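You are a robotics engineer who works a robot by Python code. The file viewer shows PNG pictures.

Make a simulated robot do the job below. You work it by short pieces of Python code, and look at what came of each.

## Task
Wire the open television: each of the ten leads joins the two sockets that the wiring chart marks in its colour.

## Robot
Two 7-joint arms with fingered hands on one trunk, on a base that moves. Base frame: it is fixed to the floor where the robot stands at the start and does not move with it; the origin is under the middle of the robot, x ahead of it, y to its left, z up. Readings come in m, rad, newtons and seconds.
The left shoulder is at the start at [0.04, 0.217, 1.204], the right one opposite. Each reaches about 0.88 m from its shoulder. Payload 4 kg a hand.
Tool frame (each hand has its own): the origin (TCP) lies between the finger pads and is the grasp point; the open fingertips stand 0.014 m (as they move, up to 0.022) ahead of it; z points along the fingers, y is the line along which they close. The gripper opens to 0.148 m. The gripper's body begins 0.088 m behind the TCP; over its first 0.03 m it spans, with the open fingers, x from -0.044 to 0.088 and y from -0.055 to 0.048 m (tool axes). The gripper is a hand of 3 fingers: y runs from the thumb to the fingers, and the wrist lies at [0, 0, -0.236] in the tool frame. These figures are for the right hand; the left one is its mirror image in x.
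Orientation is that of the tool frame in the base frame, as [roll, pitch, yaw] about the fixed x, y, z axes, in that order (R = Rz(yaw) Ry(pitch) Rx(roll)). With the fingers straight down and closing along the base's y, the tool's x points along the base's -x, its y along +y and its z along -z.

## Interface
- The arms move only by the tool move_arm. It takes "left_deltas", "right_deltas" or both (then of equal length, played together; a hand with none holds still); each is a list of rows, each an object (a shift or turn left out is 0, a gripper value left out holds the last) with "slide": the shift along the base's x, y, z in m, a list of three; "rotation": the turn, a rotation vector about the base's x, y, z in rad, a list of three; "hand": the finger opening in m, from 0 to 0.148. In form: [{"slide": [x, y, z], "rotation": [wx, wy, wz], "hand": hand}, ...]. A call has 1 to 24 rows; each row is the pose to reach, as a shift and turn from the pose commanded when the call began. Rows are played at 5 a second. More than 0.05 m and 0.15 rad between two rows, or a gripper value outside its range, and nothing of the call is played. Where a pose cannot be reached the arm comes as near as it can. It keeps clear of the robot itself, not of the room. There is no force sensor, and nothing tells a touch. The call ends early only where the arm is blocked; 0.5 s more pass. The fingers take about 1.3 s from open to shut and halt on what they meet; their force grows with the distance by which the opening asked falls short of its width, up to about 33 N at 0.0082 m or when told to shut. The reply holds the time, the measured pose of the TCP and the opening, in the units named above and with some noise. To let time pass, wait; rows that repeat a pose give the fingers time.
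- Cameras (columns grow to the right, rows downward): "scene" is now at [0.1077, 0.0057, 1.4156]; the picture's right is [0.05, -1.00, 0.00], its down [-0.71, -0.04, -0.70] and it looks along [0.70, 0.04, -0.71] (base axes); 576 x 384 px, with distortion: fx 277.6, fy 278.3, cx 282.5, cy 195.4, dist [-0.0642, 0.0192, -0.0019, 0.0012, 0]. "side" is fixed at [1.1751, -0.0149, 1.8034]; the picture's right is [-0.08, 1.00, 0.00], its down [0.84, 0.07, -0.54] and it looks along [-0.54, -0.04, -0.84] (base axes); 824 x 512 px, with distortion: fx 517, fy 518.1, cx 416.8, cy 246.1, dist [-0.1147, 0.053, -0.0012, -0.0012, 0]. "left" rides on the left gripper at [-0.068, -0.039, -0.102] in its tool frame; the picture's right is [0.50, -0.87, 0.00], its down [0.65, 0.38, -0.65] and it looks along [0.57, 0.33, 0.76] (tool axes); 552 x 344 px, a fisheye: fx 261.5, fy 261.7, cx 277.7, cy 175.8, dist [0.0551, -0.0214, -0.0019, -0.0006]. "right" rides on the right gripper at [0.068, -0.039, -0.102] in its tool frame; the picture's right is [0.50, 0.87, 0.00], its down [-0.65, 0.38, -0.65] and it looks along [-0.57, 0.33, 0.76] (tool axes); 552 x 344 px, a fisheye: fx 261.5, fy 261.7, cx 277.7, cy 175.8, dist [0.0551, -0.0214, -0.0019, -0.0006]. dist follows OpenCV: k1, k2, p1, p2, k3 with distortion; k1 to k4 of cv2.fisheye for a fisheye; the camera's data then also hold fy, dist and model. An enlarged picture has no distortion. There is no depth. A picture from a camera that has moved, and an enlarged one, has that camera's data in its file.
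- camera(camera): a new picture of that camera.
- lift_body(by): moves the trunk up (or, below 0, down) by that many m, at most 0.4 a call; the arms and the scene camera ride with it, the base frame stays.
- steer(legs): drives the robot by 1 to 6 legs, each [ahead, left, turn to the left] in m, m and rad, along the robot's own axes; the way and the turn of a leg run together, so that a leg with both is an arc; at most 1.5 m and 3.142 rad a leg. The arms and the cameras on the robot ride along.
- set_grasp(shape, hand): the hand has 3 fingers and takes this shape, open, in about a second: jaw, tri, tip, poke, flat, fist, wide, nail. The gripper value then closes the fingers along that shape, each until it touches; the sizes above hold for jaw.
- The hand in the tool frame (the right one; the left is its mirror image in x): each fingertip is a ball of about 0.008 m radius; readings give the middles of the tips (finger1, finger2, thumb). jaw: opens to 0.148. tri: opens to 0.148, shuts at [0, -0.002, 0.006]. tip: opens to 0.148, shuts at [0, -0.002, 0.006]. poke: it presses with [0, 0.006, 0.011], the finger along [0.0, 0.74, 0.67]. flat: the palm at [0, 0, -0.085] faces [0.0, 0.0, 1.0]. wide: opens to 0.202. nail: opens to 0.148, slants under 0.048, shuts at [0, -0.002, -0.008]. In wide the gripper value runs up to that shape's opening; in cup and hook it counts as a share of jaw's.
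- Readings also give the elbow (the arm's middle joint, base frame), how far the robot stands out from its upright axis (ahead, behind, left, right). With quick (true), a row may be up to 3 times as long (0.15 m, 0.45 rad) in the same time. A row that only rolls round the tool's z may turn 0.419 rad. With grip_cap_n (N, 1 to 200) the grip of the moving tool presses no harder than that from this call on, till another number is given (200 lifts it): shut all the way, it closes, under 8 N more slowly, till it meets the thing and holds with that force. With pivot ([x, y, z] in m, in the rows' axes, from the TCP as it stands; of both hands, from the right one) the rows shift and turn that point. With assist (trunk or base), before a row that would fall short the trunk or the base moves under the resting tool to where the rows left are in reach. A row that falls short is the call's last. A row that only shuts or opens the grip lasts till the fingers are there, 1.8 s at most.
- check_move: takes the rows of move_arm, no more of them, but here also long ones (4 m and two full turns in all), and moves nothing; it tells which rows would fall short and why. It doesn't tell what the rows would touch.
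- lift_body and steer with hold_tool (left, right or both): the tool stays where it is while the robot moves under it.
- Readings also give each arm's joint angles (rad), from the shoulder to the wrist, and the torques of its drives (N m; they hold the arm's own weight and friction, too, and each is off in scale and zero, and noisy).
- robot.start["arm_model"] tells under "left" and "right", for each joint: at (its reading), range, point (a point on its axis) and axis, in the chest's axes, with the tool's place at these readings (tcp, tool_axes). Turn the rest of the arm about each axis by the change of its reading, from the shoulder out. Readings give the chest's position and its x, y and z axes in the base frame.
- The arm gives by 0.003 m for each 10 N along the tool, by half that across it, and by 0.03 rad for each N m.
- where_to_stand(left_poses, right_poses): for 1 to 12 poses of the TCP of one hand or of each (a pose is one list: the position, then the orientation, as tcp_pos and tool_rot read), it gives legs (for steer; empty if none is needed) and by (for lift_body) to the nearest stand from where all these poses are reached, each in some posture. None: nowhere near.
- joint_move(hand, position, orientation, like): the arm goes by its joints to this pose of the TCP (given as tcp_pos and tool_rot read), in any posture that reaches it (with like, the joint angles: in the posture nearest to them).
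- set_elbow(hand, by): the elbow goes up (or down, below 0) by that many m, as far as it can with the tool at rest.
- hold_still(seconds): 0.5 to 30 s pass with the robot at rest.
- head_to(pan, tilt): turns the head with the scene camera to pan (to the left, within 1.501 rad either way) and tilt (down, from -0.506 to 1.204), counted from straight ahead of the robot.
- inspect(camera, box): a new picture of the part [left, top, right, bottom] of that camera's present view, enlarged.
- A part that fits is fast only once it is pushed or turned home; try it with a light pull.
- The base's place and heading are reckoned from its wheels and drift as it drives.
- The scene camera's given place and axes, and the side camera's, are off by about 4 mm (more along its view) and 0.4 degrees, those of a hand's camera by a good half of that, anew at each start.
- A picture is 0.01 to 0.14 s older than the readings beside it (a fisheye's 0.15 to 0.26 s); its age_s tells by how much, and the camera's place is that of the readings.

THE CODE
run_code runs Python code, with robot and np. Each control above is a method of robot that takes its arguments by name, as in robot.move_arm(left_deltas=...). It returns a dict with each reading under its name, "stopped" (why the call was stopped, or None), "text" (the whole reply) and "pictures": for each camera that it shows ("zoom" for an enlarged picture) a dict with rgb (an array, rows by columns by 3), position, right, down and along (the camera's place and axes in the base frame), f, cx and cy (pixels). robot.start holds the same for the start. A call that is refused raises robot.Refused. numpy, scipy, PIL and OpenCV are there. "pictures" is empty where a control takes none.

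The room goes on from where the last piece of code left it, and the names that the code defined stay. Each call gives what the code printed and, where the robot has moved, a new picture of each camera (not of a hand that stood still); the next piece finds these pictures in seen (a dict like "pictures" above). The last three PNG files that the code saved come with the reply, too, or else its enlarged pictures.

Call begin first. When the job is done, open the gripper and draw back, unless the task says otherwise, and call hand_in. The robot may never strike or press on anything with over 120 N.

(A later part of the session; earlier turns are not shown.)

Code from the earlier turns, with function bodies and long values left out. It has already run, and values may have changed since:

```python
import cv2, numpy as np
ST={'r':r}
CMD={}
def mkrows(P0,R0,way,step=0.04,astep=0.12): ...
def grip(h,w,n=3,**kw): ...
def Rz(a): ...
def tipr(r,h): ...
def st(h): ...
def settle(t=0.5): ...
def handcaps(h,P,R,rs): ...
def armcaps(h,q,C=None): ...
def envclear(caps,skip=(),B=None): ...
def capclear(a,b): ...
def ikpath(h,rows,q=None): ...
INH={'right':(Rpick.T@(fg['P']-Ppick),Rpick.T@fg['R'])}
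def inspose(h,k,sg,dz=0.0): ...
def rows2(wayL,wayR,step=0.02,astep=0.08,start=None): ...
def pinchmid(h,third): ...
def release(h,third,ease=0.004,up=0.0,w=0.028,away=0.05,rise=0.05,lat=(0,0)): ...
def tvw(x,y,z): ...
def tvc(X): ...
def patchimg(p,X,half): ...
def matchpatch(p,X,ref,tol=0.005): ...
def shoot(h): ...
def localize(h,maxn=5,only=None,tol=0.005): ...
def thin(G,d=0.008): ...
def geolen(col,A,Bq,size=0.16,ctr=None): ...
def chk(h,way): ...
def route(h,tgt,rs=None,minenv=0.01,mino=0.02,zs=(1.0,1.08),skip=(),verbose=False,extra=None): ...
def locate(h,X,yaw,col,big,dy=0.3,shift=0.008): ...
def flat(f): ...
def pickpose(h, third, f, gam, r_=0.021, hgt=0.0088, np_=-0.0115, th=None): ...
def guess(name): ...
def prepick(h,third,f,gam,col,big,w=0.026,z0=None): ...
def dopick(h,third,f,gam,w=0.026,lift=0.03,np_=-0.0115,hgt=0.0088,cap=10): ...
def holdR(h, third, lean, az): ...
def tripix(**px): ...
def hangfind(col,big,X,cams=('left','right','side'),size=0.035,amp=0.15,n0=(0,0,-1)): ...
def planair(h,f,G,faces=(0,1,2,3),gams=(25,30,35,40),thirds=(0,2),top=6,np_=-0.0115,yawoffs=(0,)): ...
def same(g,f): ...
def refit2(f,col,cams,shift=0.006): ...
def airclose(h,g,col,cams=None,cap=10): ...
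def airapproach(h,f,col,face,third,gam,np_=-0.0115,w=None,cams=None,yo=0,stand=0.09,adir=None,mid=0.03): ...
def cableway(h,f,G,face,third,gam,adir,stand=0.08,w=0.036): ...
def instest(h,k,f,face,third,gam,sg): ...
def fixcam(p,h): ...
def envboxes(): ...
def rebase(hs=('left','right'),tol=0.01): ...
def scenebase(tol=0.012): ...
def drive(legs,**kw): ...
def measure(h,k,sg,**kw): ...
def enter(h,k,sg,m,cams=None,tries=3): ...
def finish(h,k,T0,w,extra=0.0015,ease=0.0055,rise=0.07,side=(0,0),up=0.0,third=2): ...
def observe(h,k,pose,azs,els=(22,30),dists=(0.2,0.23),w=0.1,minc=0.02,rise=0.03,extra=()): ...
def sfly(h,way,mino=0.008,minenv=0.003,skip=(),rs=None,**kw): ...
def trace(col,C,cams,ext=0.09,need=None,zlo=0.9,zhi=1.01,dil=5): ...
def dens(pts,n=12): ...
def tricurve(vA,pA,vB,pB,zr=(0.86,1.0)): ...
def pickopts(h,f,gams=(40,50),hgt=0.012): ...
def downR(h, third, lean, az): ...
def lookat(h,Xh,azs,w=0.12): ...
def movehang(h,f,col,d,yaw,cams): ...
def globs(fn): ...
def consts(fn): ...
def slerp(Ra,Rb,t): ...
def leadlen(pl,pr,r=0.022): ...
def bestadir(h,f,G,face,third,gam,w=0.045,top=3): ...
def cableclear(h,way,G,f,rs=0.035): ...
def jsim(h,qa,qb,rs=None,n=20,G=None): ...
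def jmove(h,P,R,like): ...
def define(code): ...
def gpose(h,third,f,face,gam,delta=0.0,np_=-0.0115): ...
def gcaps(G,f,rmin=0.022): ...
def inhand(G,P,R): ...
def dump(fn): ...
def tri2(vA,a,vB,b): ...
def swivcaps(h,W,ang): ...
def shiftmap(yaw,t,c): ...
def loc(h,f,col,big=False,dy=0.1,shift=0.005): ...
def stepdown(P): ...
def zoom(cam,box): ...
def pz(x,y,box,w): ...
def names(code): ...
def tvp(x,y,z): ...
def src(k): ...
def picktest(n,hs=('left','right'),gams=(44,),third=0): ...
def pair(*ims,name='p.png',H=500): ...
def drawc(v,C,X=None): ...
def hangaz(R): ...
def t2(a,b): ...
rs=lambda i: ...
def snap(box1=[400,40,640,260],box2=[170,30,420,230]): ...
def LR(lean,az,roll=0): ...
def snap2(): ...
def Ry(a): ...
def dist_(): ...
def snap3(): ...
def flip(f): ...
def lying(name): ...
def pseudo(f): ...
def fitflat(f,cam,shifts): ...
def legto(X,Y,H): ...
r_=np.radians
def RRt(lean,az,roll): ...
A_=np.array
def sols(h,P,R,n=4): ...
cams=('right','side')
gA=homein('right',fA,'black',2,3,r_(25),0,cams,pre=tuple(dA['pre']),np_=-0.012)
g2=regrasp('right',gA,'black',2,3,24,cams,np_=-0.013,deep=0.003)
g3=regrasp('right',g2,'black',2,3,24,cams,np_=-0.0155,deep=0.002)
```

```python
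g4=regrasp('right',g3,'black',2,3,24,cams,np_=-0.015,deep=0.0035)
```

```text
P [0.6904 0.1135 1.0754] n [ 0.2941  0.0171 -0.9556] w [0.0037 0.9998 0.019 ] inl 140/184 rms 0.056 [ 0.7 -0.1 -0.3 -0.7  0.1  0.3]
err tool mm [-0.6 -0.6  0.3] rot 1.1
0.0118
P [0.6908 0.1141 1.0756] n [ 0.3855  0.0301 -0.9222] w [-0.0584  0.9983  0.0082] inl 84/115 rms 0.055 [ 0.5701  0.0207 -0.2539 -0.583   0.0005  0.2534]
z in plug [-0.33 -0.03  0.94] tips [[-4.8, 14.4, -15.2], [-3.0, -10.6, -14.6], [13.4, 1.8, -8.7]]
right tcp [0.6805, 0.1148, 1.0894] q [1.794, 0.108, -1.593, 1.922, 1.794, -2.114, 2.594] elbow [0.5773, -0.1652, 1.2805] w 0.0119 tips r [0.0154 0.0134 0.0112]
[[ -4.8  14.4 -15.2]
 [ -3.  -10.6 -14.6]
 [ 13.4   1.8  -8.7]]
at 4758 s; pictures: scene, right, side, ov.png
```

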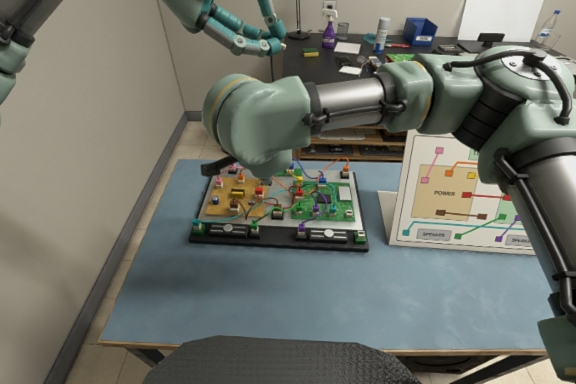

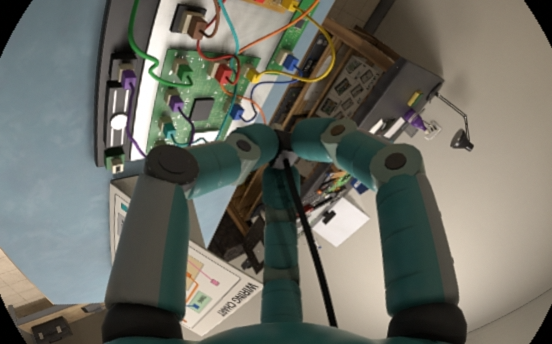

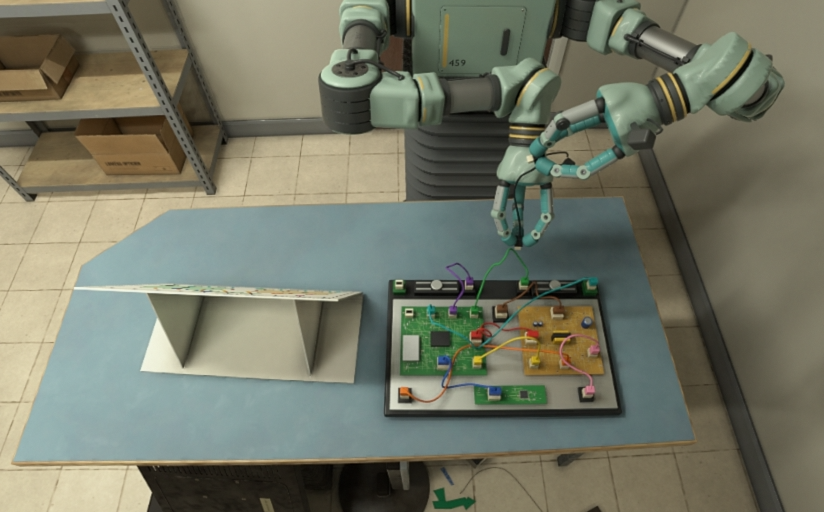

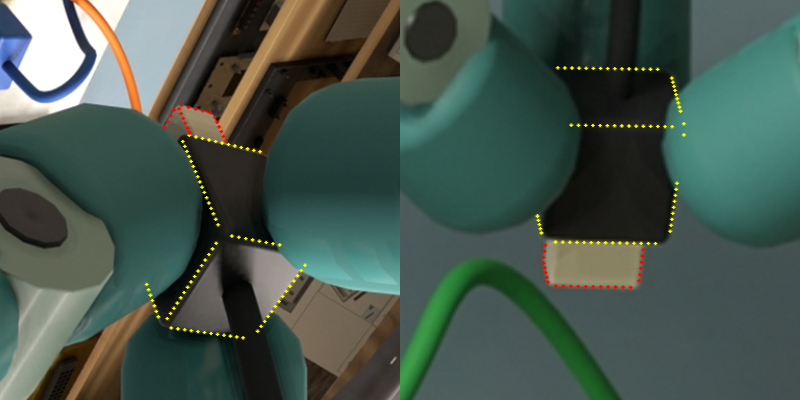

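```python
grip('right',0.0,n=1,grip_cap_n=8)
T=[]
for i in range(4):
    settle(0.5);T.append(tipsin('right'))
print(np.mean(T,0).round(1),np.std(T,0).round(1))
fh=dict(g4,P=CMD['right'][0]+CMD['right'][1]@INH['right'][0],R=CMD['right'][1]@INH['right'][1])
gg=heldfit('right',fh,'black',cams)
insinfo('left','black2');insinfo('right','black1')
src('plan_pair')
```

```text
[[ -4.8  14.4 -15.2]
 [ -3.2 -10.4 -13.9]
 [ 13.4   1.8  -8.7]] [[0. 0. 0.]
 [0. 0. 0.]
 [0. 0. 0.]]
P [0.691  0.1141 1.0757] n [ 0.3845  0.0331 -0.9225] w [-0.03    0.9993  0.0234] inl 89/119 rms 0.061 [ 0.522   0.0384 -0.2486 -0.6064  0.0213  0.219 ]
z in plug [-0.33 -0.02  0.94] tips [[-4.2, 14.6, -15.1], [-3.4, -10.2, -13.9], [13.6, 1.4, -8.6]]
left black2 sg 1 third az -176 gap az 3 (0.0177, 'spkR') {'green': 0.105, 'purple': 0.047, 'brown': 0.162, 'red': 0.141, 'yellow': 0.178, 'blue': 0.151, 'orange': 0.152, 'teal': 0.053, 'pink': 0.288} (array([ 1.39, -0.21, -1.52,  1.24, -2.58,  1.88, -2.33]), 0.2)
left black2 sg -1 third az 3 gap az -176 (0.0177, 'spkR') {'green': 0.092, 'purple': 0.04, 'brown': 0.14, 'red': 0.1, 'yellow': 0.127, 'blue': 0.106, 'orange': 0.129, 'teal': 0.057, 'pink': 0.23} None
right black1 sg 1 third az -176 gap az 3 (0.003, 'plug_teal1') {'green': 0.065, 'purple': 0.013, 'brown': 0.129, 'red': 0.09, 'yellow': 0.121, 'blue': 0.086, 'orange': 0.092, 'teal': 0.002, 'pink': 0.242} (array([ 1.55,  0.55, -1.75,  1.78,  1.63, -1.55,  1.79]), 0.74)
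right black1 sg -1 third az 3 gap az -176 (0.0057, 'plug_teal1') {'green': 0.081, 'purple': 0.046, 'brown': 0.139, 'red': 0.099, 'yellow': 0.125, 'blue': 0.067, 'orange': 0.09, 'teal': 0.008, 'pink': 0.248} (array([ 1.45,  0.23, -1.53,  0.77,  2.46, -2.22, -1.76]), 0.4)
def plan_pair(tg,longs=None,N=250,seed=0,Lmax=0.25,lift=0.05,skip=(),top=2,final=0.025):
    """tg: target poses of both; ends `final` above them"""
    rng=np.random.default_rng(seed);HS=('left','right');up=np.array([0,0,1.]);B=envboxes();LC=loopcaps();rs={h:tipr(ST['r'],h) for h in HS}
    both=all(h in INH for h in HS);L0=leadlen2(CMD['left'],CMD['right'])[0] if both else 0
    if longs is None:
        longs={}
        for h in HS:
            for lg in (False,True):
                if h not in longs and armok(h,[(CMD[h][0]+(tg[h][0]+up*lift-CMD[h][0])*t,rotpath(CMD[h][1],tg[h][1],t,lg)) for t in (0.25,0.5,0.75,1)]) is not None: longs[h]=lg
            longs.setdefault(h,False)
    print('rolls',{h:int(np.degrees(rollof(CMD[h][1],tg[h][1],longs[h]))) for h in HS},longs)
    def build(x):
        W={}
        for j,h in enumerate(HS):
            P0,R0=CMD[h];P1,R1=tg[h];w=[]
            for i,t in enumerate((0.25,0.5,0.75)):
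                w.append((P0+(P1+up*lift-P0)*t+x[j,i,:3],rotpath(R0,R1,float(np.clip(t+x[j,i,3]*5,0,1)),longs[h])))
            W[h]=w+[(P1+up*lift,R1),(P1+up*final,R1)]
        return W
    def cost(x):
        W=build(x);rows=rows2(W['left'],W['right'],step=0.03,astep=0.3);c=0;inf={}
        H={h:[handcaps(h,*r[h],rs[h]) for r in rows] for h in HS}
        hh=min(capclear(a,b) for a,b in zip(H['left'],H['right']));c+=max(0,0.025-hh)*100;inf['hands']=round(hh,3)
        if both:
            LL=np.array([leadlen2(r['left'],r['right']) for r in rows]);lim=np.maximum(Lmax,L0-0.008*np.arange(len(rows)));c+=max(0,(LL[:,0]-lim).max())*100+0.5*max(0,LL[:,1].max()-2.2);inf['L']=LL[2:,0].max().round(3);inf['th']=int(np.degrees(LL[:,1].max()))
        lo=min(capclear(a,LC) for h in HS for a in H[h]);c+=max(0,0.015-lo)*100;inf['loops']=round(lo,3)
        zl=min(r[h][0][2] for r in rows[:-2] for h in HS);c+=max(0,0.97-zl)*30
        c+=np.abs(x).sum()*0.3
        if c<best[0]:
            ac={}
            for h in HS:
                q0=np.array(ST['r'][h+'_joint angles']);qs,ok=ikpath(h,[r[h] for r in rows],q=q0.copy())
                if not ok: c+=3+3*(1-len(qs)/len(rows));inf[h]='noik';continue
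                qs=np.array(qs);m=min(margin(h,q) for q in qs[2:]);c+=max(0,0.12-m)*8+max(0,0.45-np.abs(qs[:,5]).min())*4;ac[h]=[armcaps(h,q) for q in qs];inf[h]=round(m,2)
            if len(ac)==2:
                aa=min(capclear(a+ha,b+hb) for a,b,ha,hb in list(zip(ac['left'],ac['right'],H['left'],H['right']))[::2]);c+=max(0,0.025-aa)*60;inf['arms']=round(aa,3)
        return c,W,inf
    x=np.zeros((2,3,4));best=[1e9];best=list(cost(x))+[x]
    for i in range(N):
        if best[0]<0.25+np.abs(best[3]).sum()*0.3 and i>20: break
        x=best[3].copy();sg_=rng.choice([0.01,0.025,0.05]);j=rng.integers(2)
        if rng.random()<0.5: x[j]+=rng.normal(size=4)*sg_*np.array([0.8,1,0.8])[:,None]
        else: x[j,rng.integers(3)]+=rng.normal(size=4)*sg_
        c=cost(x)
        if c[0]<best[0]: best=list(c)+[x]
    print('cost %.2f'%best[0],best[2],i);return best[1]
at 4761 s; pictures: scene, side, ov.png
```

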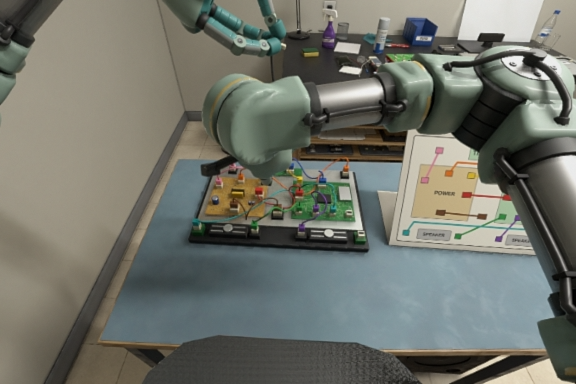

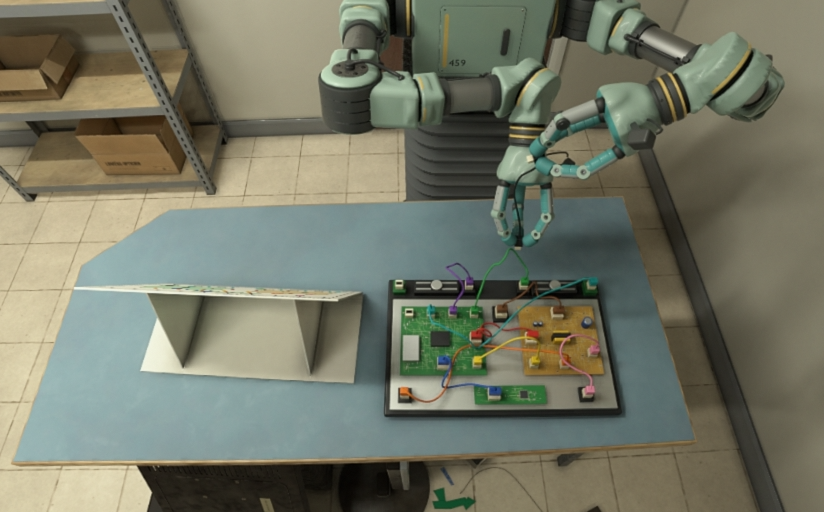

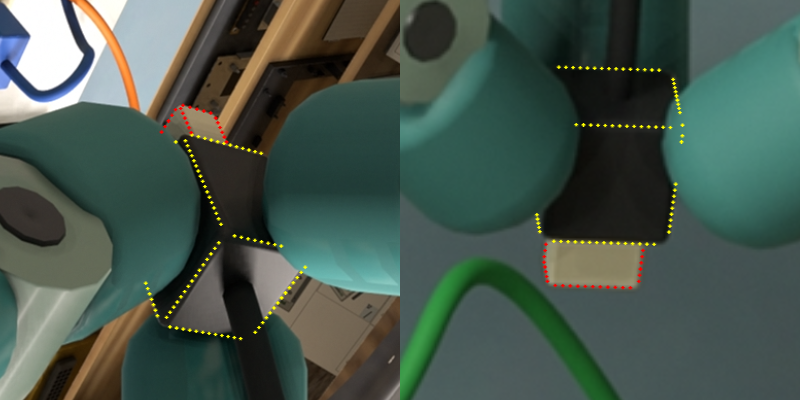

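```python
tgL=inspose('left','black2',1,0.013)
out=holdscan('right','black2',tgL,N=60000,azr=(-40,100),dr=(0.07,0.17),zr=(0.94,1.05),lar=(180,400),lnr=(0.1,1.2),Lmax=0.205,thmax=1.9)
```

```text
{'fov': 33836, 'reach': 19722, 'own': 1858, 'L': 3013, 'env chart': 677, 'other': 553, 'env chartbk': 75, 'env plug_teal1': 1, 'env plug_purple2': 1} 264
[  95. -153.  963.] [-0.3   0.24 -0.92] L 0.157 th 37 own 0.0016 vis 0.0073 el 36 dist 0.22 caz 355 loops 0.022 oth 0.048
[  92. -154.  974.] [-0.36  0.25 -0.9 ] L 0.162 th 45 own 0.0029 vis 0.0075 el 36 dist 0.23 caz 357 loops 0.031 oth 0.047
[  89. -157.  971.] [-0.36  0.26 -0.9 ] L 0.158 th 49 own 0.0082 vis 0.0068 el 36 dist 0.22 caz 352 loops 0.031 oth 0.047
[ 109. -192.  956.] [-0.22 -0.15 -0.96] L 0.163 th 45 own 0.0019 vis 0.0071 el 37 dist 0.25 caz 356 loops 0.048 oth 0.054
[ 108. -163.  948.] [-0.03  0.16 -0.99] L 0.156 th 37 own 0.0030 vis 0.0077 el 38 dist 0.24 caz 4 loops 0.024 oth 0.034
[  70. -122.  977.] [-0.32  0.21 -0.92] L 0.164 th 50 own 0.0046 vis 0.0062 el 40 dist 0.23 caz 13 loops 0.022 oth 0.039
[ 106. -160.  960.] [-0.26  0.14 -0.96] L 0.175 th 62 own 0.0069 vis 0.0071 el 35 dist 0.25 caz 13 loops 0.024 oth 0.046
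[  93. -136.  974.] [-0.12  0.42 -0.9 ] L 0.160 th 38 own 0.0061 vis 0.0061 el 41 dist 0.21 caz 353 loops 0.027 oth 0.040
at 4761 s; pictures: none, as the robot has not moved
```

```python
define('''
def gapang(pl,pr):
    pts={}
    for h,p in (('left',pl),('right',pr)):
        gd=p[1]@gapdir(h,GAP[h]);pts[h]=p[0]+gd*0.024+p[1][:,2]*-0.026
    o=[]
    for h,p in (('left',pl),('right',pr)):
        u=pts[OTHER[h]]-pts[h];u/=np.linalg.norm(u);l=p[1].T@u;g0=gapdir(h,GAP[h])
        o+=[int(np.degrees(np.arctan2(np.cross(g0,l)[2],g0@l))),int(np.degrees(np.arcsin(l[2])))]
    return round(leadlen2(pl,pr)[0],3),o
''')
def HR(lean,az,roll): return holdR('right',2,r_(lean),r_(az))@Rz(r_(roll))
def DL(lean,az,roll): return downR('left',2,r_(lean),r_(az))@Rz(r_(roll))
print(gapang(CMD['left'],CMD['right']))
wl=[(A_([0.68,0.11,1.28]),DL(62,100,5)),(A_([0.65,0.11,1.26]),DL(60,100,30)),(A_([0.62,0.10,1.215]),DL(55,102,65)),(A_([0.615,0.07,1.165]),DL(40,112,100)),(A_([0.625,0.01,1.11]),rotpath(DL(40,112,100),tgL[1],0.6))]
wr=[(A_([0.695,0.11,1.11]),HR(52,-140,0)),(A_([0.73,0.10,1.125]),HR(58,-105,-15)),(A_([0.755,0.08,1.145]),HR(55,-90,-60)),(A_([0.76,0.06,1.15]),HR(42,-75,-75)),(A_([0.765,0.01,1.115]),HR(28,-50,-50))]
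for a,b in zip(wl,wr): print(gapang(a,b))
print(armok('left',wl),armok('right',wr))
rows=rows2(wl,wr,step=0.012,astep=0.08);print(len(rows))
e=ev(rows);print({k:v for k,v in e.items()})
```

```text
(np.float64(0.248), [-3, 40, -17, -46])
(np.float64(0.21), [0, 45, -19, -30])
(np.float64(0.206), [16, 53, -22, -10])
(np.float64(0.208), [29, 50, 9, 10])
(np.float64(0.197), [24, 33, 20, 19])
(np.float64(0.185), [16, 13, 6, 24])
[ 1.8786  0.272  -1.5322  1.8357 -1.9451  1.5888 -1.9805] [ 1.6808  0.1188 -1.1904  0.5232  2.7776 -2.5053 -1.5188]
46
{'env': (0.0533, 'chart'), 'hands': 0.0534, 'dist': 0.199, 'arm': (0.1211, 'chart'), 'body': 0.185, 'ikleft': True, 'qleft': array([ 1.88,  0.27, -1.54,  1.83, -1.94,  1.59, -1.98]), 'ikright': True, 'qright': array([ 1.68,  0.12, -1.19,  0.52,  2.77, -2.51, -1.52]), 'L': 0.243, 'th': 58, 'loops': 0.086}
at 4761 s; pictures: none, as the robot has not moved
```

```python
ok=run2([dict(left=wl[:3],right=wr[:3])]);print(ok)
print(tipsin('left'),tipsin('right'))
snap([400,100,640,320],[170,30,420,230])
```

```text
{'env': (0.0971, 'chart'), 'hands': 0.0534, 'dist': 0.199, 'arm': (0.1211, 'chart'), 'body': 0.185, 'ikleft': True, 'ikright': True, 'L': 0.243, 'th': 58, 'loops': 0.086}
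left tcp [0.6199, 0.1008, 1.2133] q [1.581, 0.749, -1.059, 1.93, -1.541, 1.307, -1.707] elbow [0.4495, 0.4948, 1.2188] w 0.0087 tips r [0.0137 0.0122 0.0064]
right tcp [0.7531, 0.0797, 1.1451] q [1.36, 0.408, -0.857, 1.365, 2.248, -1.597, -1.178] elbow [0.5678, -0.2812, 1.1494] w 0.013 tips r [0.0156 0.0133 0.0112]
True
[[ -0.5 -12.2 -12.3]
 [ -0.3  11.9 -11.2]
 [ 10.3   0.   -8.4]] [[ -5.2  14.1 -15. ]
 [ -2.7 -10.6 -14.6]
 [ 13.6   1.4  -8.6]]
at 4769 s; pictures: scene, right, left, side, 10136_zoom.png, 10137_zoom.png
```

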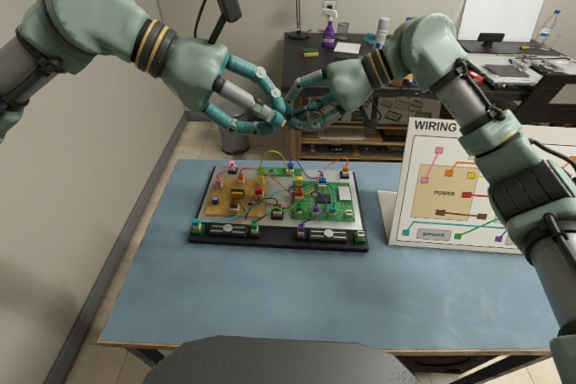

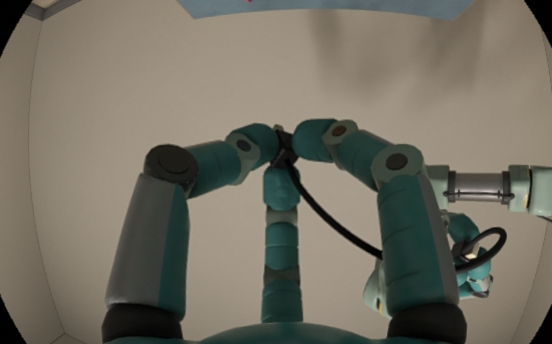

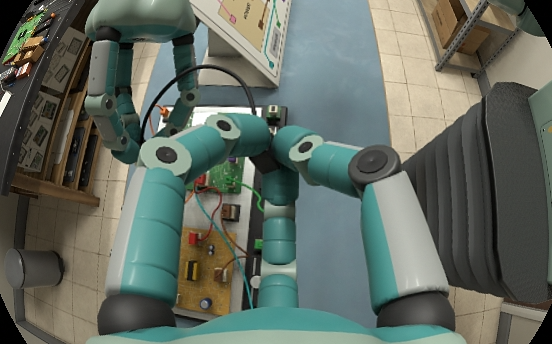

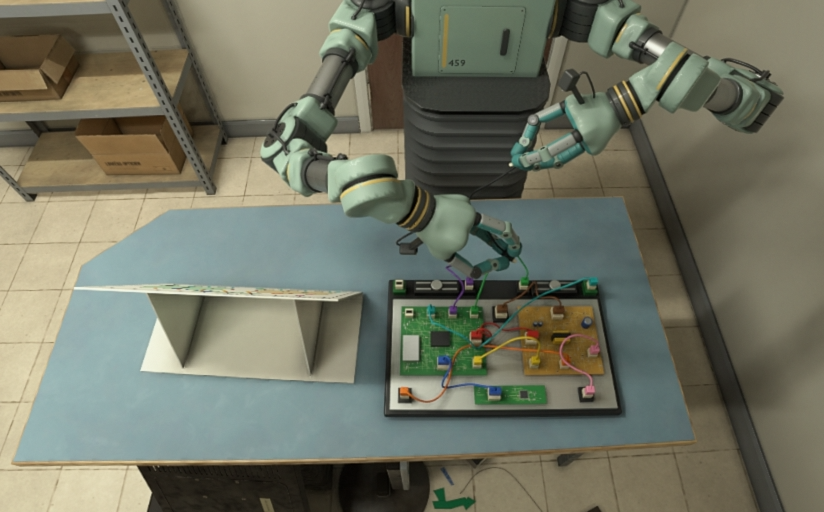

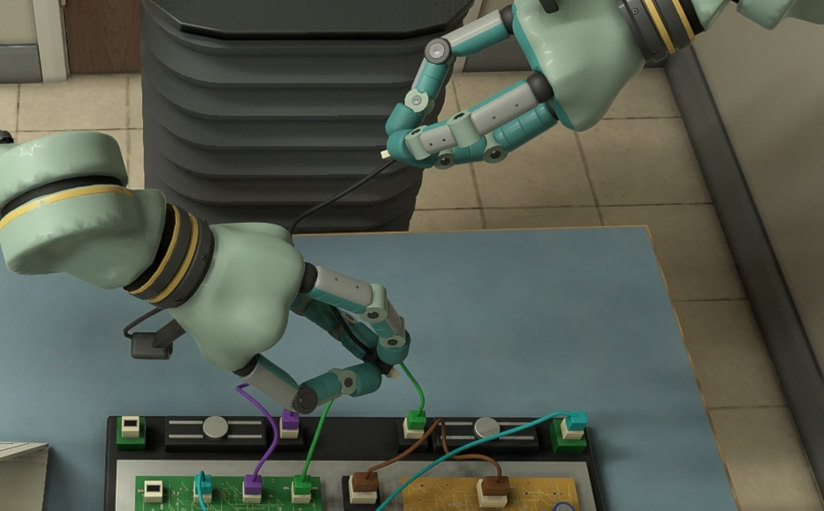

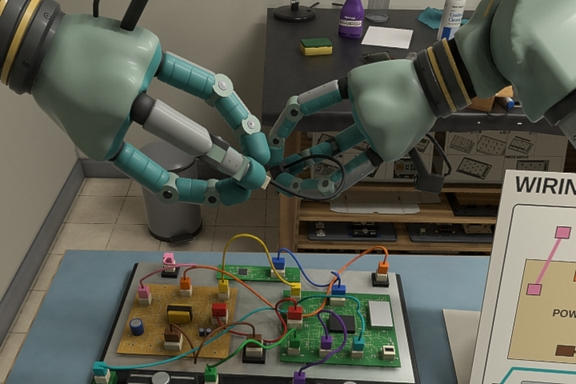

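```python
v1=zoom('right',[430,205,530,305]);v2=zoom('left',[215,85,335,200]);v3=zoom('side',[480,135,560,195]);v4=zoom('scene',[255,95,335,150])
pair(v1['rgb'],v2['rgb'],H=450,name='a.png');pair(v3['rgb'],v4['rgb'],H=450,name='b.png')
```

```text
at 4769 s; pictures: a.png, b.png
```

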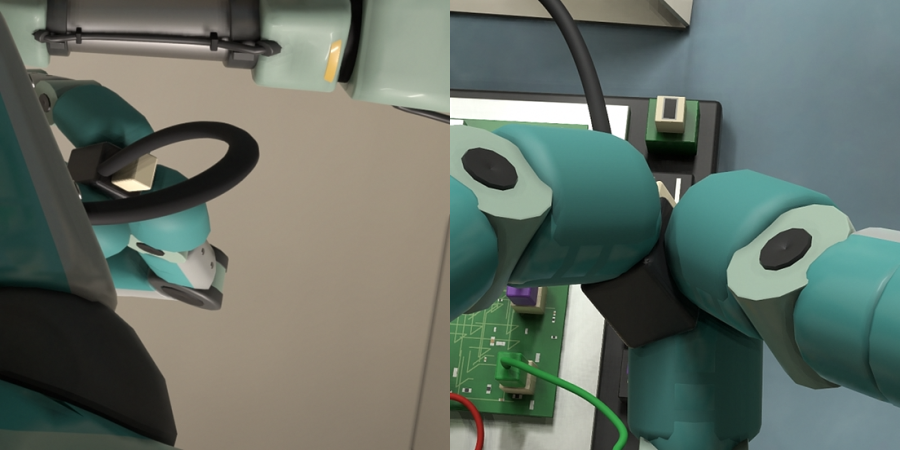

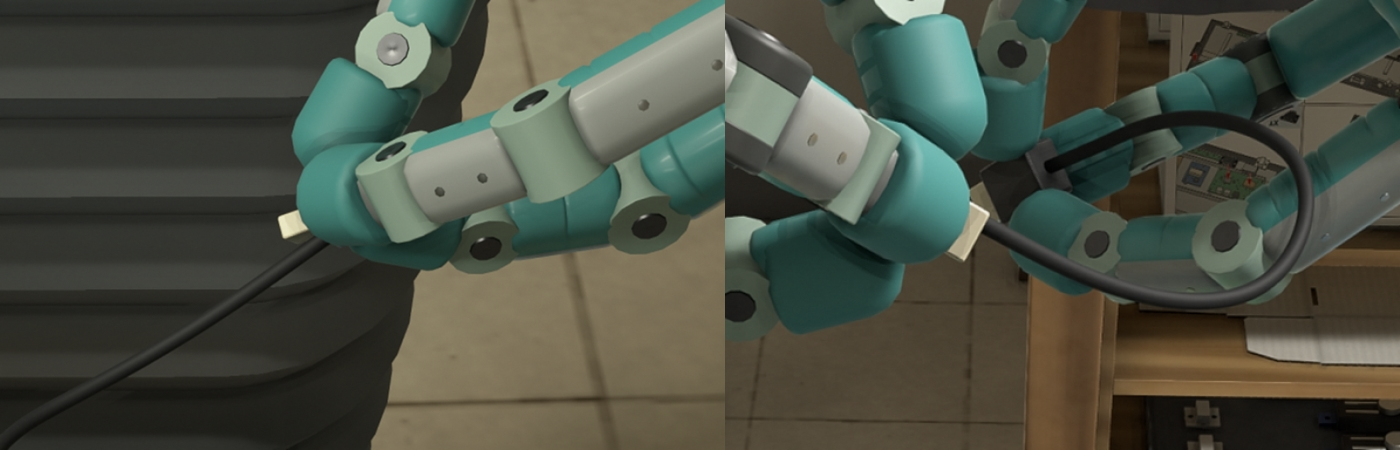

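```python
wl=[(A_([0.585,0.09,1.17]),DL(52,103,80)),(A_([0.575,0.075,1.135]),DL(45,110,100))]
wr=[(A_([0.755,0.09,1.155]),HR(50,-88,-65)),(A_([0.752,0.09,1.175]),HR(42,-78,-72))]
for a,b in zip(wl,wr): print(gapang(a,b))
print(armok('left',wl),armok('right',wr))
ok=run2([dict(left=wl,right=wr)],step=0.008);print(ok)
print(tipsin('left'),tipsin('right'))
snap([400,100,640,320],[170,60,420,230])
```

```text
(np.float64(0.213), [29, 24, -10, 14])
(np.float64(0.224), [22, 7, -13, 26])
[ 1.5965  0.7254 -1.2255  2.2176 -1.8613  1.2693 -1.8561] [ 1.5799  0.2266 -0.9475  0.9913  2.4766 -2.0059 -1.4327]
{'env': (0.098, 'chart'), 'hands': 0.0958, 'dist': 0.173, 'arm': (0.1225, 'chart'), 'body': 0.178, 'ikleft': True, 'ikright': True, 'L': 0.224, 'th': 54, 'loops': 0.143}
left tcp [0.5756, 0.0759, 1.1353] q [1.602, 0.728, -1.218, 2.234, -1.864, 1.276, -1.843] elbow [0.4537, 0.493, 1.2206] w 0.0088 tips r [0.0137 0.0122 0.0064]
right tcp [0.7524, 0.0904, 1.175] q [1.581, 0.237, -0.941, 1.023, 2.477, -2.007, -1.408] elbow [0.5842, -0.2162, 1.2246] w 0.0121 tips r [0.0156 0.0133 0.0112]
True
[[ -0.5 -12.2 -12.3]
 [ -0.3  11.9 -11.2]
 [ 10.3   0.   -8.4]] [[ -5.2  14.1 -15. ]
 [ -2.7 -10.6 -14.6]
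 [ 13.6   1.4  -8.6]]
at 4773 s; pictures: scene, right, left, side, 10146_zoom.png, 10147_zoom.png
```

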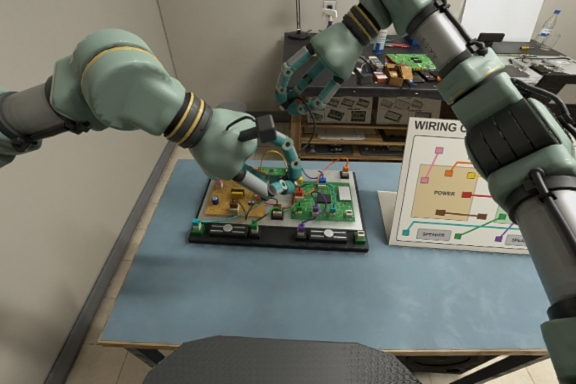

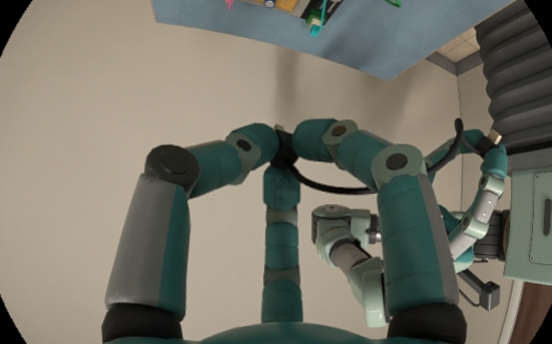

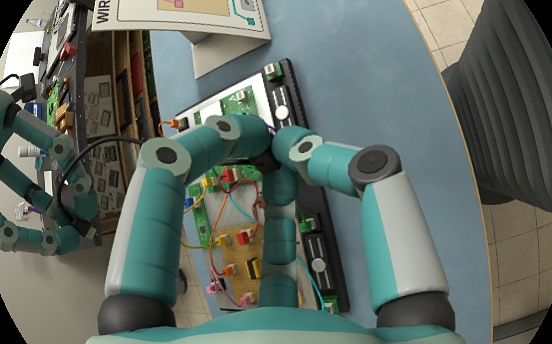

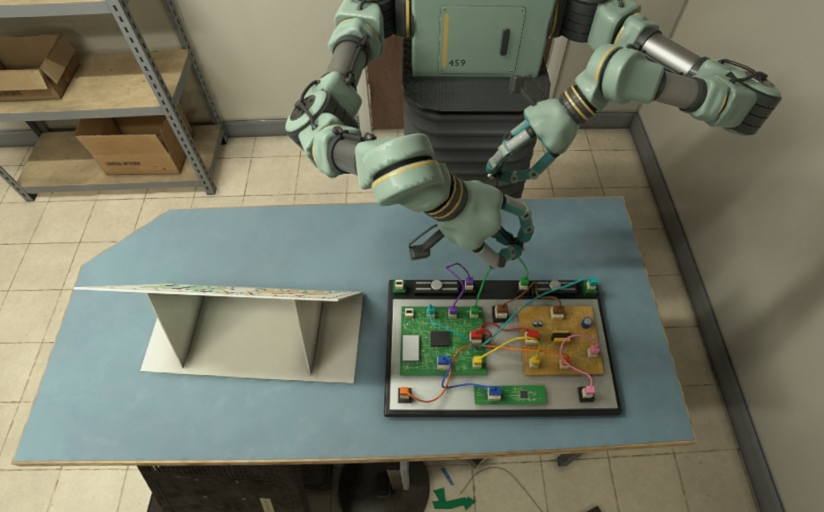

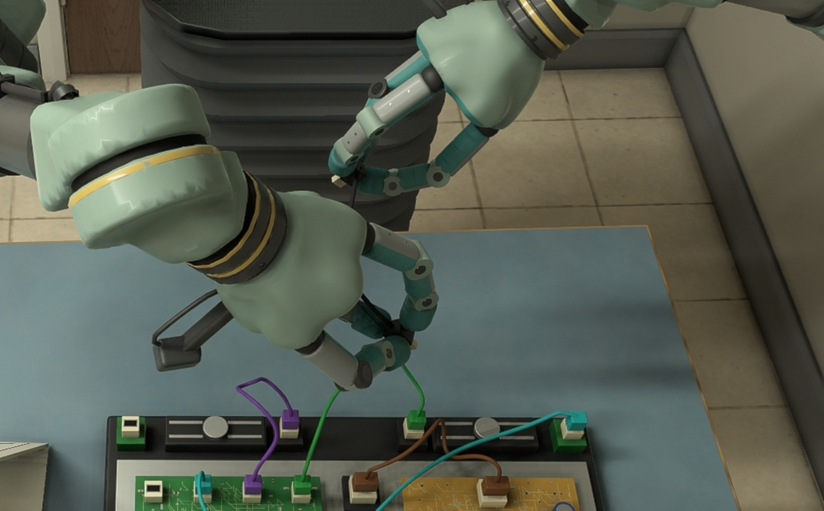

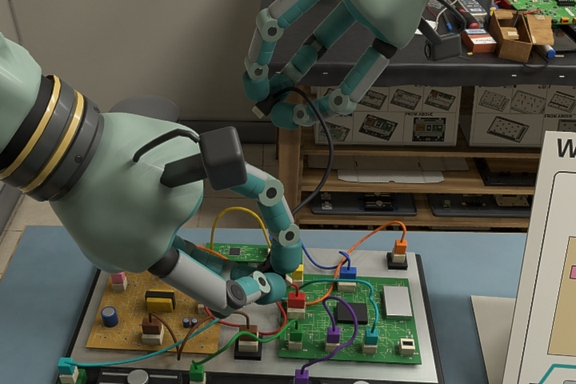

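```python
Rl=CMD['left'][1]
wl=[(A_([0.578,0.04,1.10]),rotpath(Rl,tgL[1],0.5)),(A_([0.59,0.0,1.07]),tgL[1])]
wr=[(A_([0.742,0.06,1.175]),HR(30,-60,-55)),(A_([0.738,0.015,1.15]),HR(20,-35,-33))]
for a,b in zip(wl,wr): print(gapang(a,b))
print(armok('left',wl),armok('right',wr))
ok=run2([dict(left=wl,right=wr)],step=0.008);print(ok)
print(tipsin('left'),tipsin('right'))
snap([400,100,640,320],[170,60,420,230])
```

```text
(np.float64(0.228), [16, -13, -24, 41])
(np.float64(0.218), [0, -23, -19, 49])
[ 1.9317  0.0891 -1.6551  1.8337 -1.9817  1.7369 -1.9686] None
{'env': (0.1089, 'chart'), 'hands': 0.101, 'dist': 0.172, 'arm': (0.1707, 'chart'), 'body': 0.164, 'ikleft': True, 'ikright': False, 'L': 0.228, 'th': 52, 'loops': 0.112}
rows 0 14 right hand would fall short: row 13, 14, 15 (row 13: joint 5 at its end (1 is at the shoulder); short by 0.007 m and 0.035 rad; another posture of the arm reaches the last pose; with assist the robot looks for a place from which the rows are in reach)
False
[[ -0.5 -12.2 -12.3]
 [ -0.3  11.9 -11.2]
 [ 10.3   0.   -8.4]] [[ -5.2  14.1 -15. ]
 [ -2.7 -10.6 -14.6]
 [ 13.6   1.4  -8.6]]
at 4773 s; pictures: scene, side, 10150_zoom.png, 10151_zoom.png
```

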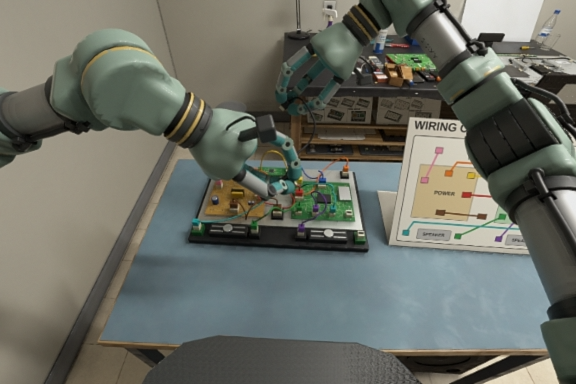

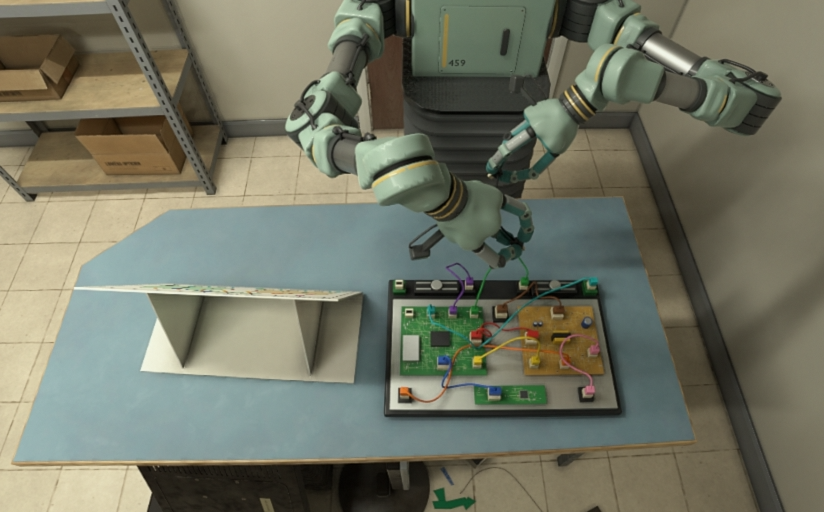

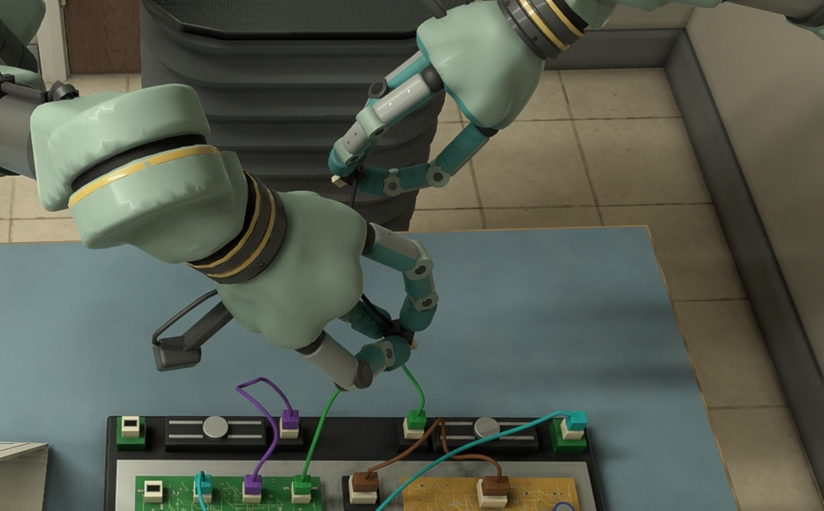

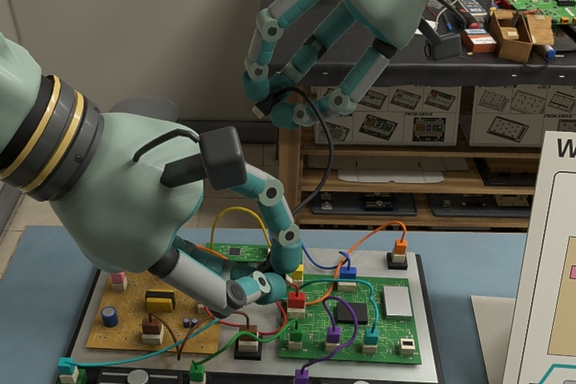

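```python
res=eyepick('right',out,tgL,n=200,top=10)
```

```text
117 candidates
at 4773 s; pictures: none, as the robot has not moved
```

```python
q0=np.array(ST['r']['right_joint angles'])
c=[d for d in out if d['vis']>0.001 and d['lo']>0.014 and d['oth']>0.025]
n=0
for d in c[:40]:
    qs,ok=ikpath('right',mkrows(*CMD['right'],[(d['P'],d['R'])],step=0.1,astep=0.3),q=q0.copy())
    q=qs[-1] if len(qs) else q0
    ac=armcaps('right',q)
    print(tvc(d['P']).round(),d['R'][:,2].round(2),ok,q.round(1),'mg %.2f'%margin('right',q),envclear(ac),'el %.0f caz %.0f'%(d['el'],d['caz']))
    n+=1
    if n>24: break
```

```text
[  95. -153.  963.] [-0.3   0.24 -0.92] True [ 1.4  0.2 -1.   0.7  2.3 -2.4 -2.1] mg 0.44 (0.0169, 'chart') el 36 caz 355
[  92. -154.  974.] [-0.36  0.25 -0.9 ] True [ 1.4  0.1 -1.   0.5  2.4 -2.5 -2.2] mg 0.34 (0.0193, 'chart') el 36 caz 357
[  89. -157.  971.] [-0.36  0.26 -0.9 ] True [ 1.4  0.2 -1.   0.6  2.4 -2.5 -2. ] mg 0.37 (0.0132, 'chart') el 36 caz 352
[ 109. -192.  956.] [-0.22 -0.15 -0.96] True [ 1.4  0.1 -1.2  0.6  2.1 -2.5 -2.1] mg 0.34 (0.0569, 'chart') el 37 caz 356
[ 108. -163.  948.] [-0.03  0.16 -0.99] True [ 1.2  0.3 -0.9  1.1  2.  -2.3 -2.4] mg 0.53 (0.0387, 'chart') el 38 caz 4
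[  70. -122.  977.] [-0.32  0.21 -0.92] True [ 1.4  0.2 -1.   0.8  2.4 -2.5 -2.2] mg 0.33 (0.0517, 'chart') el 40 caz 13
[ 106. -160.  960.] [-0.26  0.14 -0.96] True [ 1.4  0.1 -0.8  0.6  2.1 -2.6 -2.9] mg 0.12 (0.0313, 'chart') el 35 caz 13
[  93. -136.  974.] [-0.12  0.42 -0.9 ] True [ 1.2  0.4 -0.9  1.1  2.2 -2.1 -2. ] mg 0.68 (0.0239, 'chart') el 41 caz 353
[  65. -128.  988.] [-0.41  0.17 -0.9 ] True [ 1.4  0.1 -1.1  0.7  2.6 -2.7 -2.1] mg 0.19 (0.0525, 'chart') el 41 caz 11
[  88. -140.  968.] [-0.1   0.39 -0.92] True [ 1.2  0.4 -0.9  1.2  2.2 -2.1 -1.9] mg 0.70 (0.0285, 'chart') el 42 caz 351
[  95. -147.  968.] [-0.07  0.1  -0.99] True [ 1.3  0.2 -0.9  1.1  2.1 -2.5 -2.4] mg 0.38 (0.0676, 'chart') el 43 caz 14
[  92. -162.  972.] [-0.17  0.1  -0.98] True [ 1.3  0.2 -0.9  1.   2.2 -2.6 -2.5] mg 0.23 (0.0524, 'chart') el 41 caz 13
[  80. -138.  960.] [-0.35  0.1  -0.93] True [ 1.4  0.1 -1.2  0.6  2.5 -2.4 -1.6] mg 0.40 (0.0475, 'chart') el 43 caz 355
[  62. -130.  975.] [-0.33 -0.09 -0.94] True [ 1.5  0.1 -1.2  0.7  2.6 -2.7 -1.8] mg 0.15 (0.0953, 'chart') el 43 caz 16
[  73. -166.  993.] [-0.32  0.05 -0.95] True [ 1.5  0.2 -1.1  0.8  2.6 -2.7 -1.9] mg 0.18 (0.0599, 'chart') el 45 caz 359
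[  71. -167.  977.] [-0.36 -0.04 -0.93] True [ 1.5  0.1 -1.3  0.7  2.6 -2.6 -1.6] mg 0.22 (0.0603, 'chart') el 45 caz 353
[  99. -162.  977.] [-0.02  0.25 -0.97] True [ 1.2  0.3 -0.8  1.2  2.1 -2.3 -2.4] mg 0.52 (0.0523, 'chart') el 45 caz 2
[ 127. -158.  948.] [-0.    0.2  -0.98] True [ 1.2  0.3 -0.8  1.   1.9 -2.3 -2.7] mg 0.26 (0.0301, 'chart') el 37 caz 9
[  66. -133.  988.] [-0.21  0.11 -0.97] True [ 1.4  0.3 -1.1  1.1  2.4 -2.5 -1.9] mg 0.38 (0.0798, 'chart') el 48 caz 9
[  92. -130.  986.] [-0.15  0.37 -0.92] True [ 1.2  0.2 -0.6  1.1  2.2 -2.5 -2.9] mg 0.12 (0.0387, 'chart') el 45 caz 20
[  92. -151.  975.] [-0.05  0.09 -0.99] True [ 1.3  0.2 -0.8  1.2  2.1 -2.6 -2.6] mg 0.26 (0.0742, 'chart') el 45 caz 21
[ 130. -192.  947.] [-0.18  0.04 -0.98] True [ 1.4  0.1 -1.   0.5  2.  -2.3 -2.7] mg 0.33 (0.0221, 'chart') el 31 caz 358
[ 101. -134.  968.] [-0.08  0.17 -0.98] True [ 1.2  0.2 -0.7  1.1  2.1 -2.5 -2.9] mg 0.15 (0.0615, 'chart') el 41 caz 26
[  91. -140.  988.] [-0.24  0.14 -0.96] True [ 1.4  0.2 -1.1  0.8  2.4 -2.5 -2. ] mg 0.39 (0.0625, 'chart') el 44 caz 3
[ 134. -152.  943.] [ 0.08  0.24 -0.97] True [ 1.3  0.4 -1.   1.1  1.9 -1.9 -1.7] mg 0.76 (0.0299, 'chart') el 39 caz 346
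at 4773 s; pictures: none, as the robot has not moved
```

```python
ql,mg=ikvia('left',np.array(ST['r']['left_joint angles']),CMD['left'],tgL);print(ql,mg)
ocL=handcaps('left',*tgL,tipr(ST['r'],'left'))+armcaps('left',ql)
LC=loopcaps();rows_=[]
for d in c:
    qs,ok=ikpath('right',mkrows(*CMD['right'],[(d['P'],d['R'])],step=0.1,astep=0.3),q=q0.copy())
    if not ok: continue
    q=qs[-1];ac=armcaps('right',q)
    rows_.append((capclear(ac,ocL),envclear(ac)[0],margin('right',q),d,q))
rows_.sort(key=lambda x:-min(x[0],x[1]))
for a,b,m,d,q in rows_[:14]: print(tvc(d['P']).round(),d['R'][:,2].round(2),q.round(1),'arms %.3f chart %.3f mg %.2f'%(a,b,m),'el %.0f caz %.0f L %.3f oth %.3f'%(d['el'],d['caz'],d['L'],d['oth']))
print([ (np.round(a,3),np.round(b,3),r) for a,b,r in armcaps('left',ql)])
```

```text
[ 1.6262 -0.2252 -1.8193  1.2482 -2.1042  1.5495 -2.1201] 0.17619169484310598
[  89. -143. 1005.] [-0.12  0.42 -0.9 ] [ 1.3  0.4 -0.8  1.1  2.3 -2.2 -2.1] arms 0.007 chart 0.050 mg 0.60 el 47 caz 355 L 0.174 oth 0.039
[  98. -121. 1013.] [-0.02  0.53 -0.84] [ 1.2  0.4 -0.8  1.2  2.1 -2.  -2.1] arms 0.006 chart 0.052 mg 0.72 el 48 caz 357 L 0.189 oth 0.043
[  91. -112. 1012.] [-0.04  0.56 -0.83] [ 1.2  0.4 -0.8  1.3  2.2 -2.  -2. ] arms 0.005 chart 0.051 mg 0.70 el 49 caz 356 L 0.194 oth 0.037
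[  93. -136.  974.] [-0.12  0.42 -0.9 ] [ 1.2  0.4 -0.9  1.1  2.2 -2.1 -2. ] arms 0.001 chart 0.024 mg 0.68 el 41 caz 353 L 0.160 oth 0.040
[  88. -140.  968.] [-0.1   0.39 -0.92] [ 1.2  0.4 -0.9  1.2  2.2 -2.1 -1.9] arms -0.000 chart 0.029 mg 0.70 el 42 caz 351 L 0.153 oth 0.032
[ 155. -163.  973.] [ 0.06  0.27 -0.96] [ 1.3  0.3 -1.   0.9  1.9 -2.  -2. ] arms -0.008 chart 0.032 mg 0.70 el 39 caz 348 L 0.200 oth 0.079
[  61. -100. 1024.] [-0.35  0.51 -0.78] [ 1.3  0.3 -0.9  1.   2.6 -2.4 -2.1] arms -0.008 chart 0.039 mg 0.30 el 47 caz 11 L 0.203 oth 0.045
[  98. -154. 1002.] [-0.14  0.36 -0.92] [ 1.2  0.3 -0.6  1.   2.3 -2.6 -3. ] arms -0.009 chart 0.046 mg 0.05 el 48 caz 16 L 0.188 oth 0.028
[  87. -142. 1008.] [-0.14  0.26 -0.96] [ 1.4  0.3 -1.   1.1  2.3 -2.4 -2. ] arms -0.012 chart 0.071 mg 0.50 el 49 caz 0 L 0.181 oth 0.044
[  99. -162.  977.] [-0.02  0.25 -0.97] [ 1.2  0.3 -0.8  1.2  2.1 -2.3 -2.4] arms -0.012 chart 0.052 mg 0.52 el 45 caz 2 L 0.158 oth 0.029
[ 134. -152.  943.] [ 0.08  0.24 -0.97] [ 1.3  0.4 -1.   1.1  1.9 -1.9 -1.7] arms -0.014 chart 0.030 mg 0.76 el 39 caz 346 L 0.179 oth 0.046
[ 116. -175.  997.] [ 0.05  0.15 -0.99] [ 1.3  0.3 -0.9  1.2  2.  -2.4 -2.4] arms -0.015 chart 0.072 mg 0.47 el 48 caz 1 L 0.185 oth 0.039
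[ 118. -145. 1013.] [-0.12  0.23 -0.97] [ 1.4  0.2 -1.   0.9  2.2 -2.3 -1.9] arms -0.015 chart 0.073 mg 0.56 el 47 caz 355 L 0.203 oth 0.076
[ 127. -186.  977.] [ 0.06  0.1  -0.99] [ 1.3  0.3 -0.9  1.1  1.9 -2.3 -2.4] arms -0.016 chart 0.055 mg 0.54 el 43 caz 357 L 0.182 oth 0.052
[(array([0.183, 0.246, 1.202]), array([0.541, 0.166, 1.214]), 0.065), (array([0.541, 0.166, 1.214]), array([0.541, 0.166, 1.214]), 0.08), (array([0.541, 0.166, 1.214]), array([ 0.625, -0.093,  1.154]), 0.055)]
at 4773 s; pictures: none, as the robot has not moved
```

```python
tgR=inspose('right','black1',-1,0.013)
qr,mg=ikvia('right',q0,CMD['right'],tgR);print(qr,mg,envclear(armcaps('right',qr)),envclear(handcaps('right',*tgR,tipr(ST['r'],'right'))[9:]))
out=holdscan('left','black1',tgR,N=90000,azr=(110,230),dr=(0.07,0.18),zr=(0.93,1.05),lar=(80,230),lnr=(0.2,1.2),Lmax=0.215,thmax=1.6)
res=eyepick('left',out,tgR,n=200,top=10)
```

```text
[ 1.3808  0.2152 -1.257   0.7844  2.3932 -2.4515 -1.5951] 0.3257812298103575 (0.0274, 'chart') (0.0177, 'chart')
{'fov': 58111, 'L': 21446, 'own': 5723, 'reach': 143, 'other': 277, 'env plug_purple2': 117, 'env plug_purple1': 4, 'env spkR': 1, 'env black2': 4, 'env knobR': 3, 'env plug_green2': 1} 4170
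[ -35. -127.  938.] [ 0.75  0.36 -0.55] L 0.177 th 49 own 0.0183 vis 0.0106 el 10 dist 0.21 caz 192 loops 0.024 oth 0.065
[ -13. -192.  944.] [ 0.71  0.56 -0.42] L 0.166 th 74 own 0.0237 vis 0.0106 el 10 dist 0.20 caz 225 loops 0.070 oth 0.036
[  -6. -205.  941.] [ 0.93  0.06 -0.37] L 0.172 th 83 own 0.0015 vis 0.0106 el 11 dist 0.21 caz 211 loops 0.067 oth 0.035
[ -14. -167.  945.] [ 0.86  0.11 -0.5 ] L 0.166 th 76 own 0.0150 vis 0.0106 el 11 dist 0.21 caz 193 loops 0.047 oth 0.044
[ -23. -174.  934.] [ 0.86 -0.05 -0.51] L 0.171 th 70 own 0.0049 vis 0.0106 el 11 dist 0.22 caz 194 loops 0.045 oth 0.053
[ -15. -158.  942.] [ 0.82 -0.2  -0.54] L 0.172 th 81 own 0.0091 vis 0.0106 el 11 dist 0.21 caz 177 loops 0.041 oth 0.042
[ -17. -126.  953.] [ 0.65  0.61 -0.47] L 0.151 th 37 own 0.0083 vis 0.0106 el 11 dist 0.20 caz 189 loops 0.018 oth 0.047
[  -7. -153.  951.] [ 0.61  0.64 -0.47] L 0.139 th 53 own 0.0080 vis 0.0106 el 11 dist 0.19 caz 200 loops 0.043 oth 0.037
0 [   3. -109.  935.] [ 0.35 -0.18 -0.92] L 0.167 own 0.0160 vis 0.0066 el 43 dist 0.19 caz 176 loops 0.016 oth 0.026 [ 1.6  0.2 -1.8  1.7 -2.4  1.4 -1.9] arms 0.092
1 [  -6. -215.  937.] [ 0.42 -0.53 -0.74] L 0.126 own 0.0086 vis 0.0061 el 45 dist 0.21 caz 203 loops 0.036 oth 0.030 [ 1.3  0.1 -1.6  1.7 -2.6  1.2 -1.5] arms 0.082
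2 [  -4. -235.  942.] [ 0.38 -0.67 -0.64] L 0.133 own 0.0013 vis 0.0060 el 47 dist 0.21 caz 202 loops 0.035 oth 0.027 [ 1.2  0.1 -1.5  1.7 -2.6  1.  -1.6] arms 0.092
3 [ -10. -170.  938.] [ 0.5  -0.14 -0.85] L 0.148 own 0.0034 vis 0.0043 el 48 dist 0.20 caz 208 loops 0.026 oth 0.036 [ 1.5 -0.  -1.7  1.7 -2.7  1.6 -1.1] arms 0.037
4 [ -23. -205.  931.] [ 0.3  -0.35 -0.89] L 0.137 own 0.0020 vis 0.0054 el 43 dist 0.22 caz 208 loops 0.042 oth 0.043 [ 1.5  0.  -1.7  1.6 -2.4  1.3 -1.6] arms 0.046
5 [ -39. -138.  931.] [ 0.33 -0.16 -0.93] L 0.186 own 0.0240 vis 0.0072 el 49 dist 0.20 caz 194 loops 0.033 oth 0.049 [ 1.5  0.1 -1.7  1.8 -2.5  1.6 -1.2] arms 0.069
6 [ -12. -212.  938.] [ 0.41 -0.37 -0.83] L 0.133 own 0.0071 vis 0.0057 el 42 dist 0.22 caz 208 loops 0.045 oth 0.037 [ 1.5  0.  -1.7  1.7 -2.5  1.3 -1.6] arms 0.046
7 [ -44. -149.  931.] [ 0.27 -0.18 -0.95] L 0.169 own 0.0054 vis 0.0080 el 43 dist 0.21 caz 196 loops 0.024 oth 0.064 [ 1.6  0.1 -1.7  1.7 -2.3  1.5 -1.5] arms 0.061
8 [-47. -98. 931.] [ 0.52 -0.04 -0.85] L 0.208 own 0.0251 vis 0.0100 el 31 dist 0.22 caz 181 loops 0.019 oth 0.075 [ 1.6  0.1 -1.9  2.  -2.7  1.7 -1.5] arms 0.089
9 [ -54. -112.  932.] [-0.01 -0.24 -0.97] L 0.191 own 0.0129 vis 0.0061 el 47 dist 0.21 caz 178 loops 0.018 oth 0.060 [ 1.5  0.2 -1.7  1.6 -2.   1.5 -1.9] arms 0.086
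2538 candidates
at 4773 s; pictures: none, as the robot has not moved
```

```python
c=[d for d in out if 20<d['el']<36 and 0.165<d['L']<0.205 and d['lo']>0.025 and d['oth']>0.035 and d['dist']<0.225]
c=[d for d in c if abs(gapang((d['P'],d['R']),tgR)[1][0])<18 and abs(gapang((d['P'],d['R']),tgR)[1][2])<30]
print(len(c))
res=eyepick('left',c,tgR,n=200,top=10)
for d in res: print(gapang((d['P'],d['R']),tgR))
```

```text
9
9 candidates
at 4773 s; pictures: none, as the robot has not moved
```

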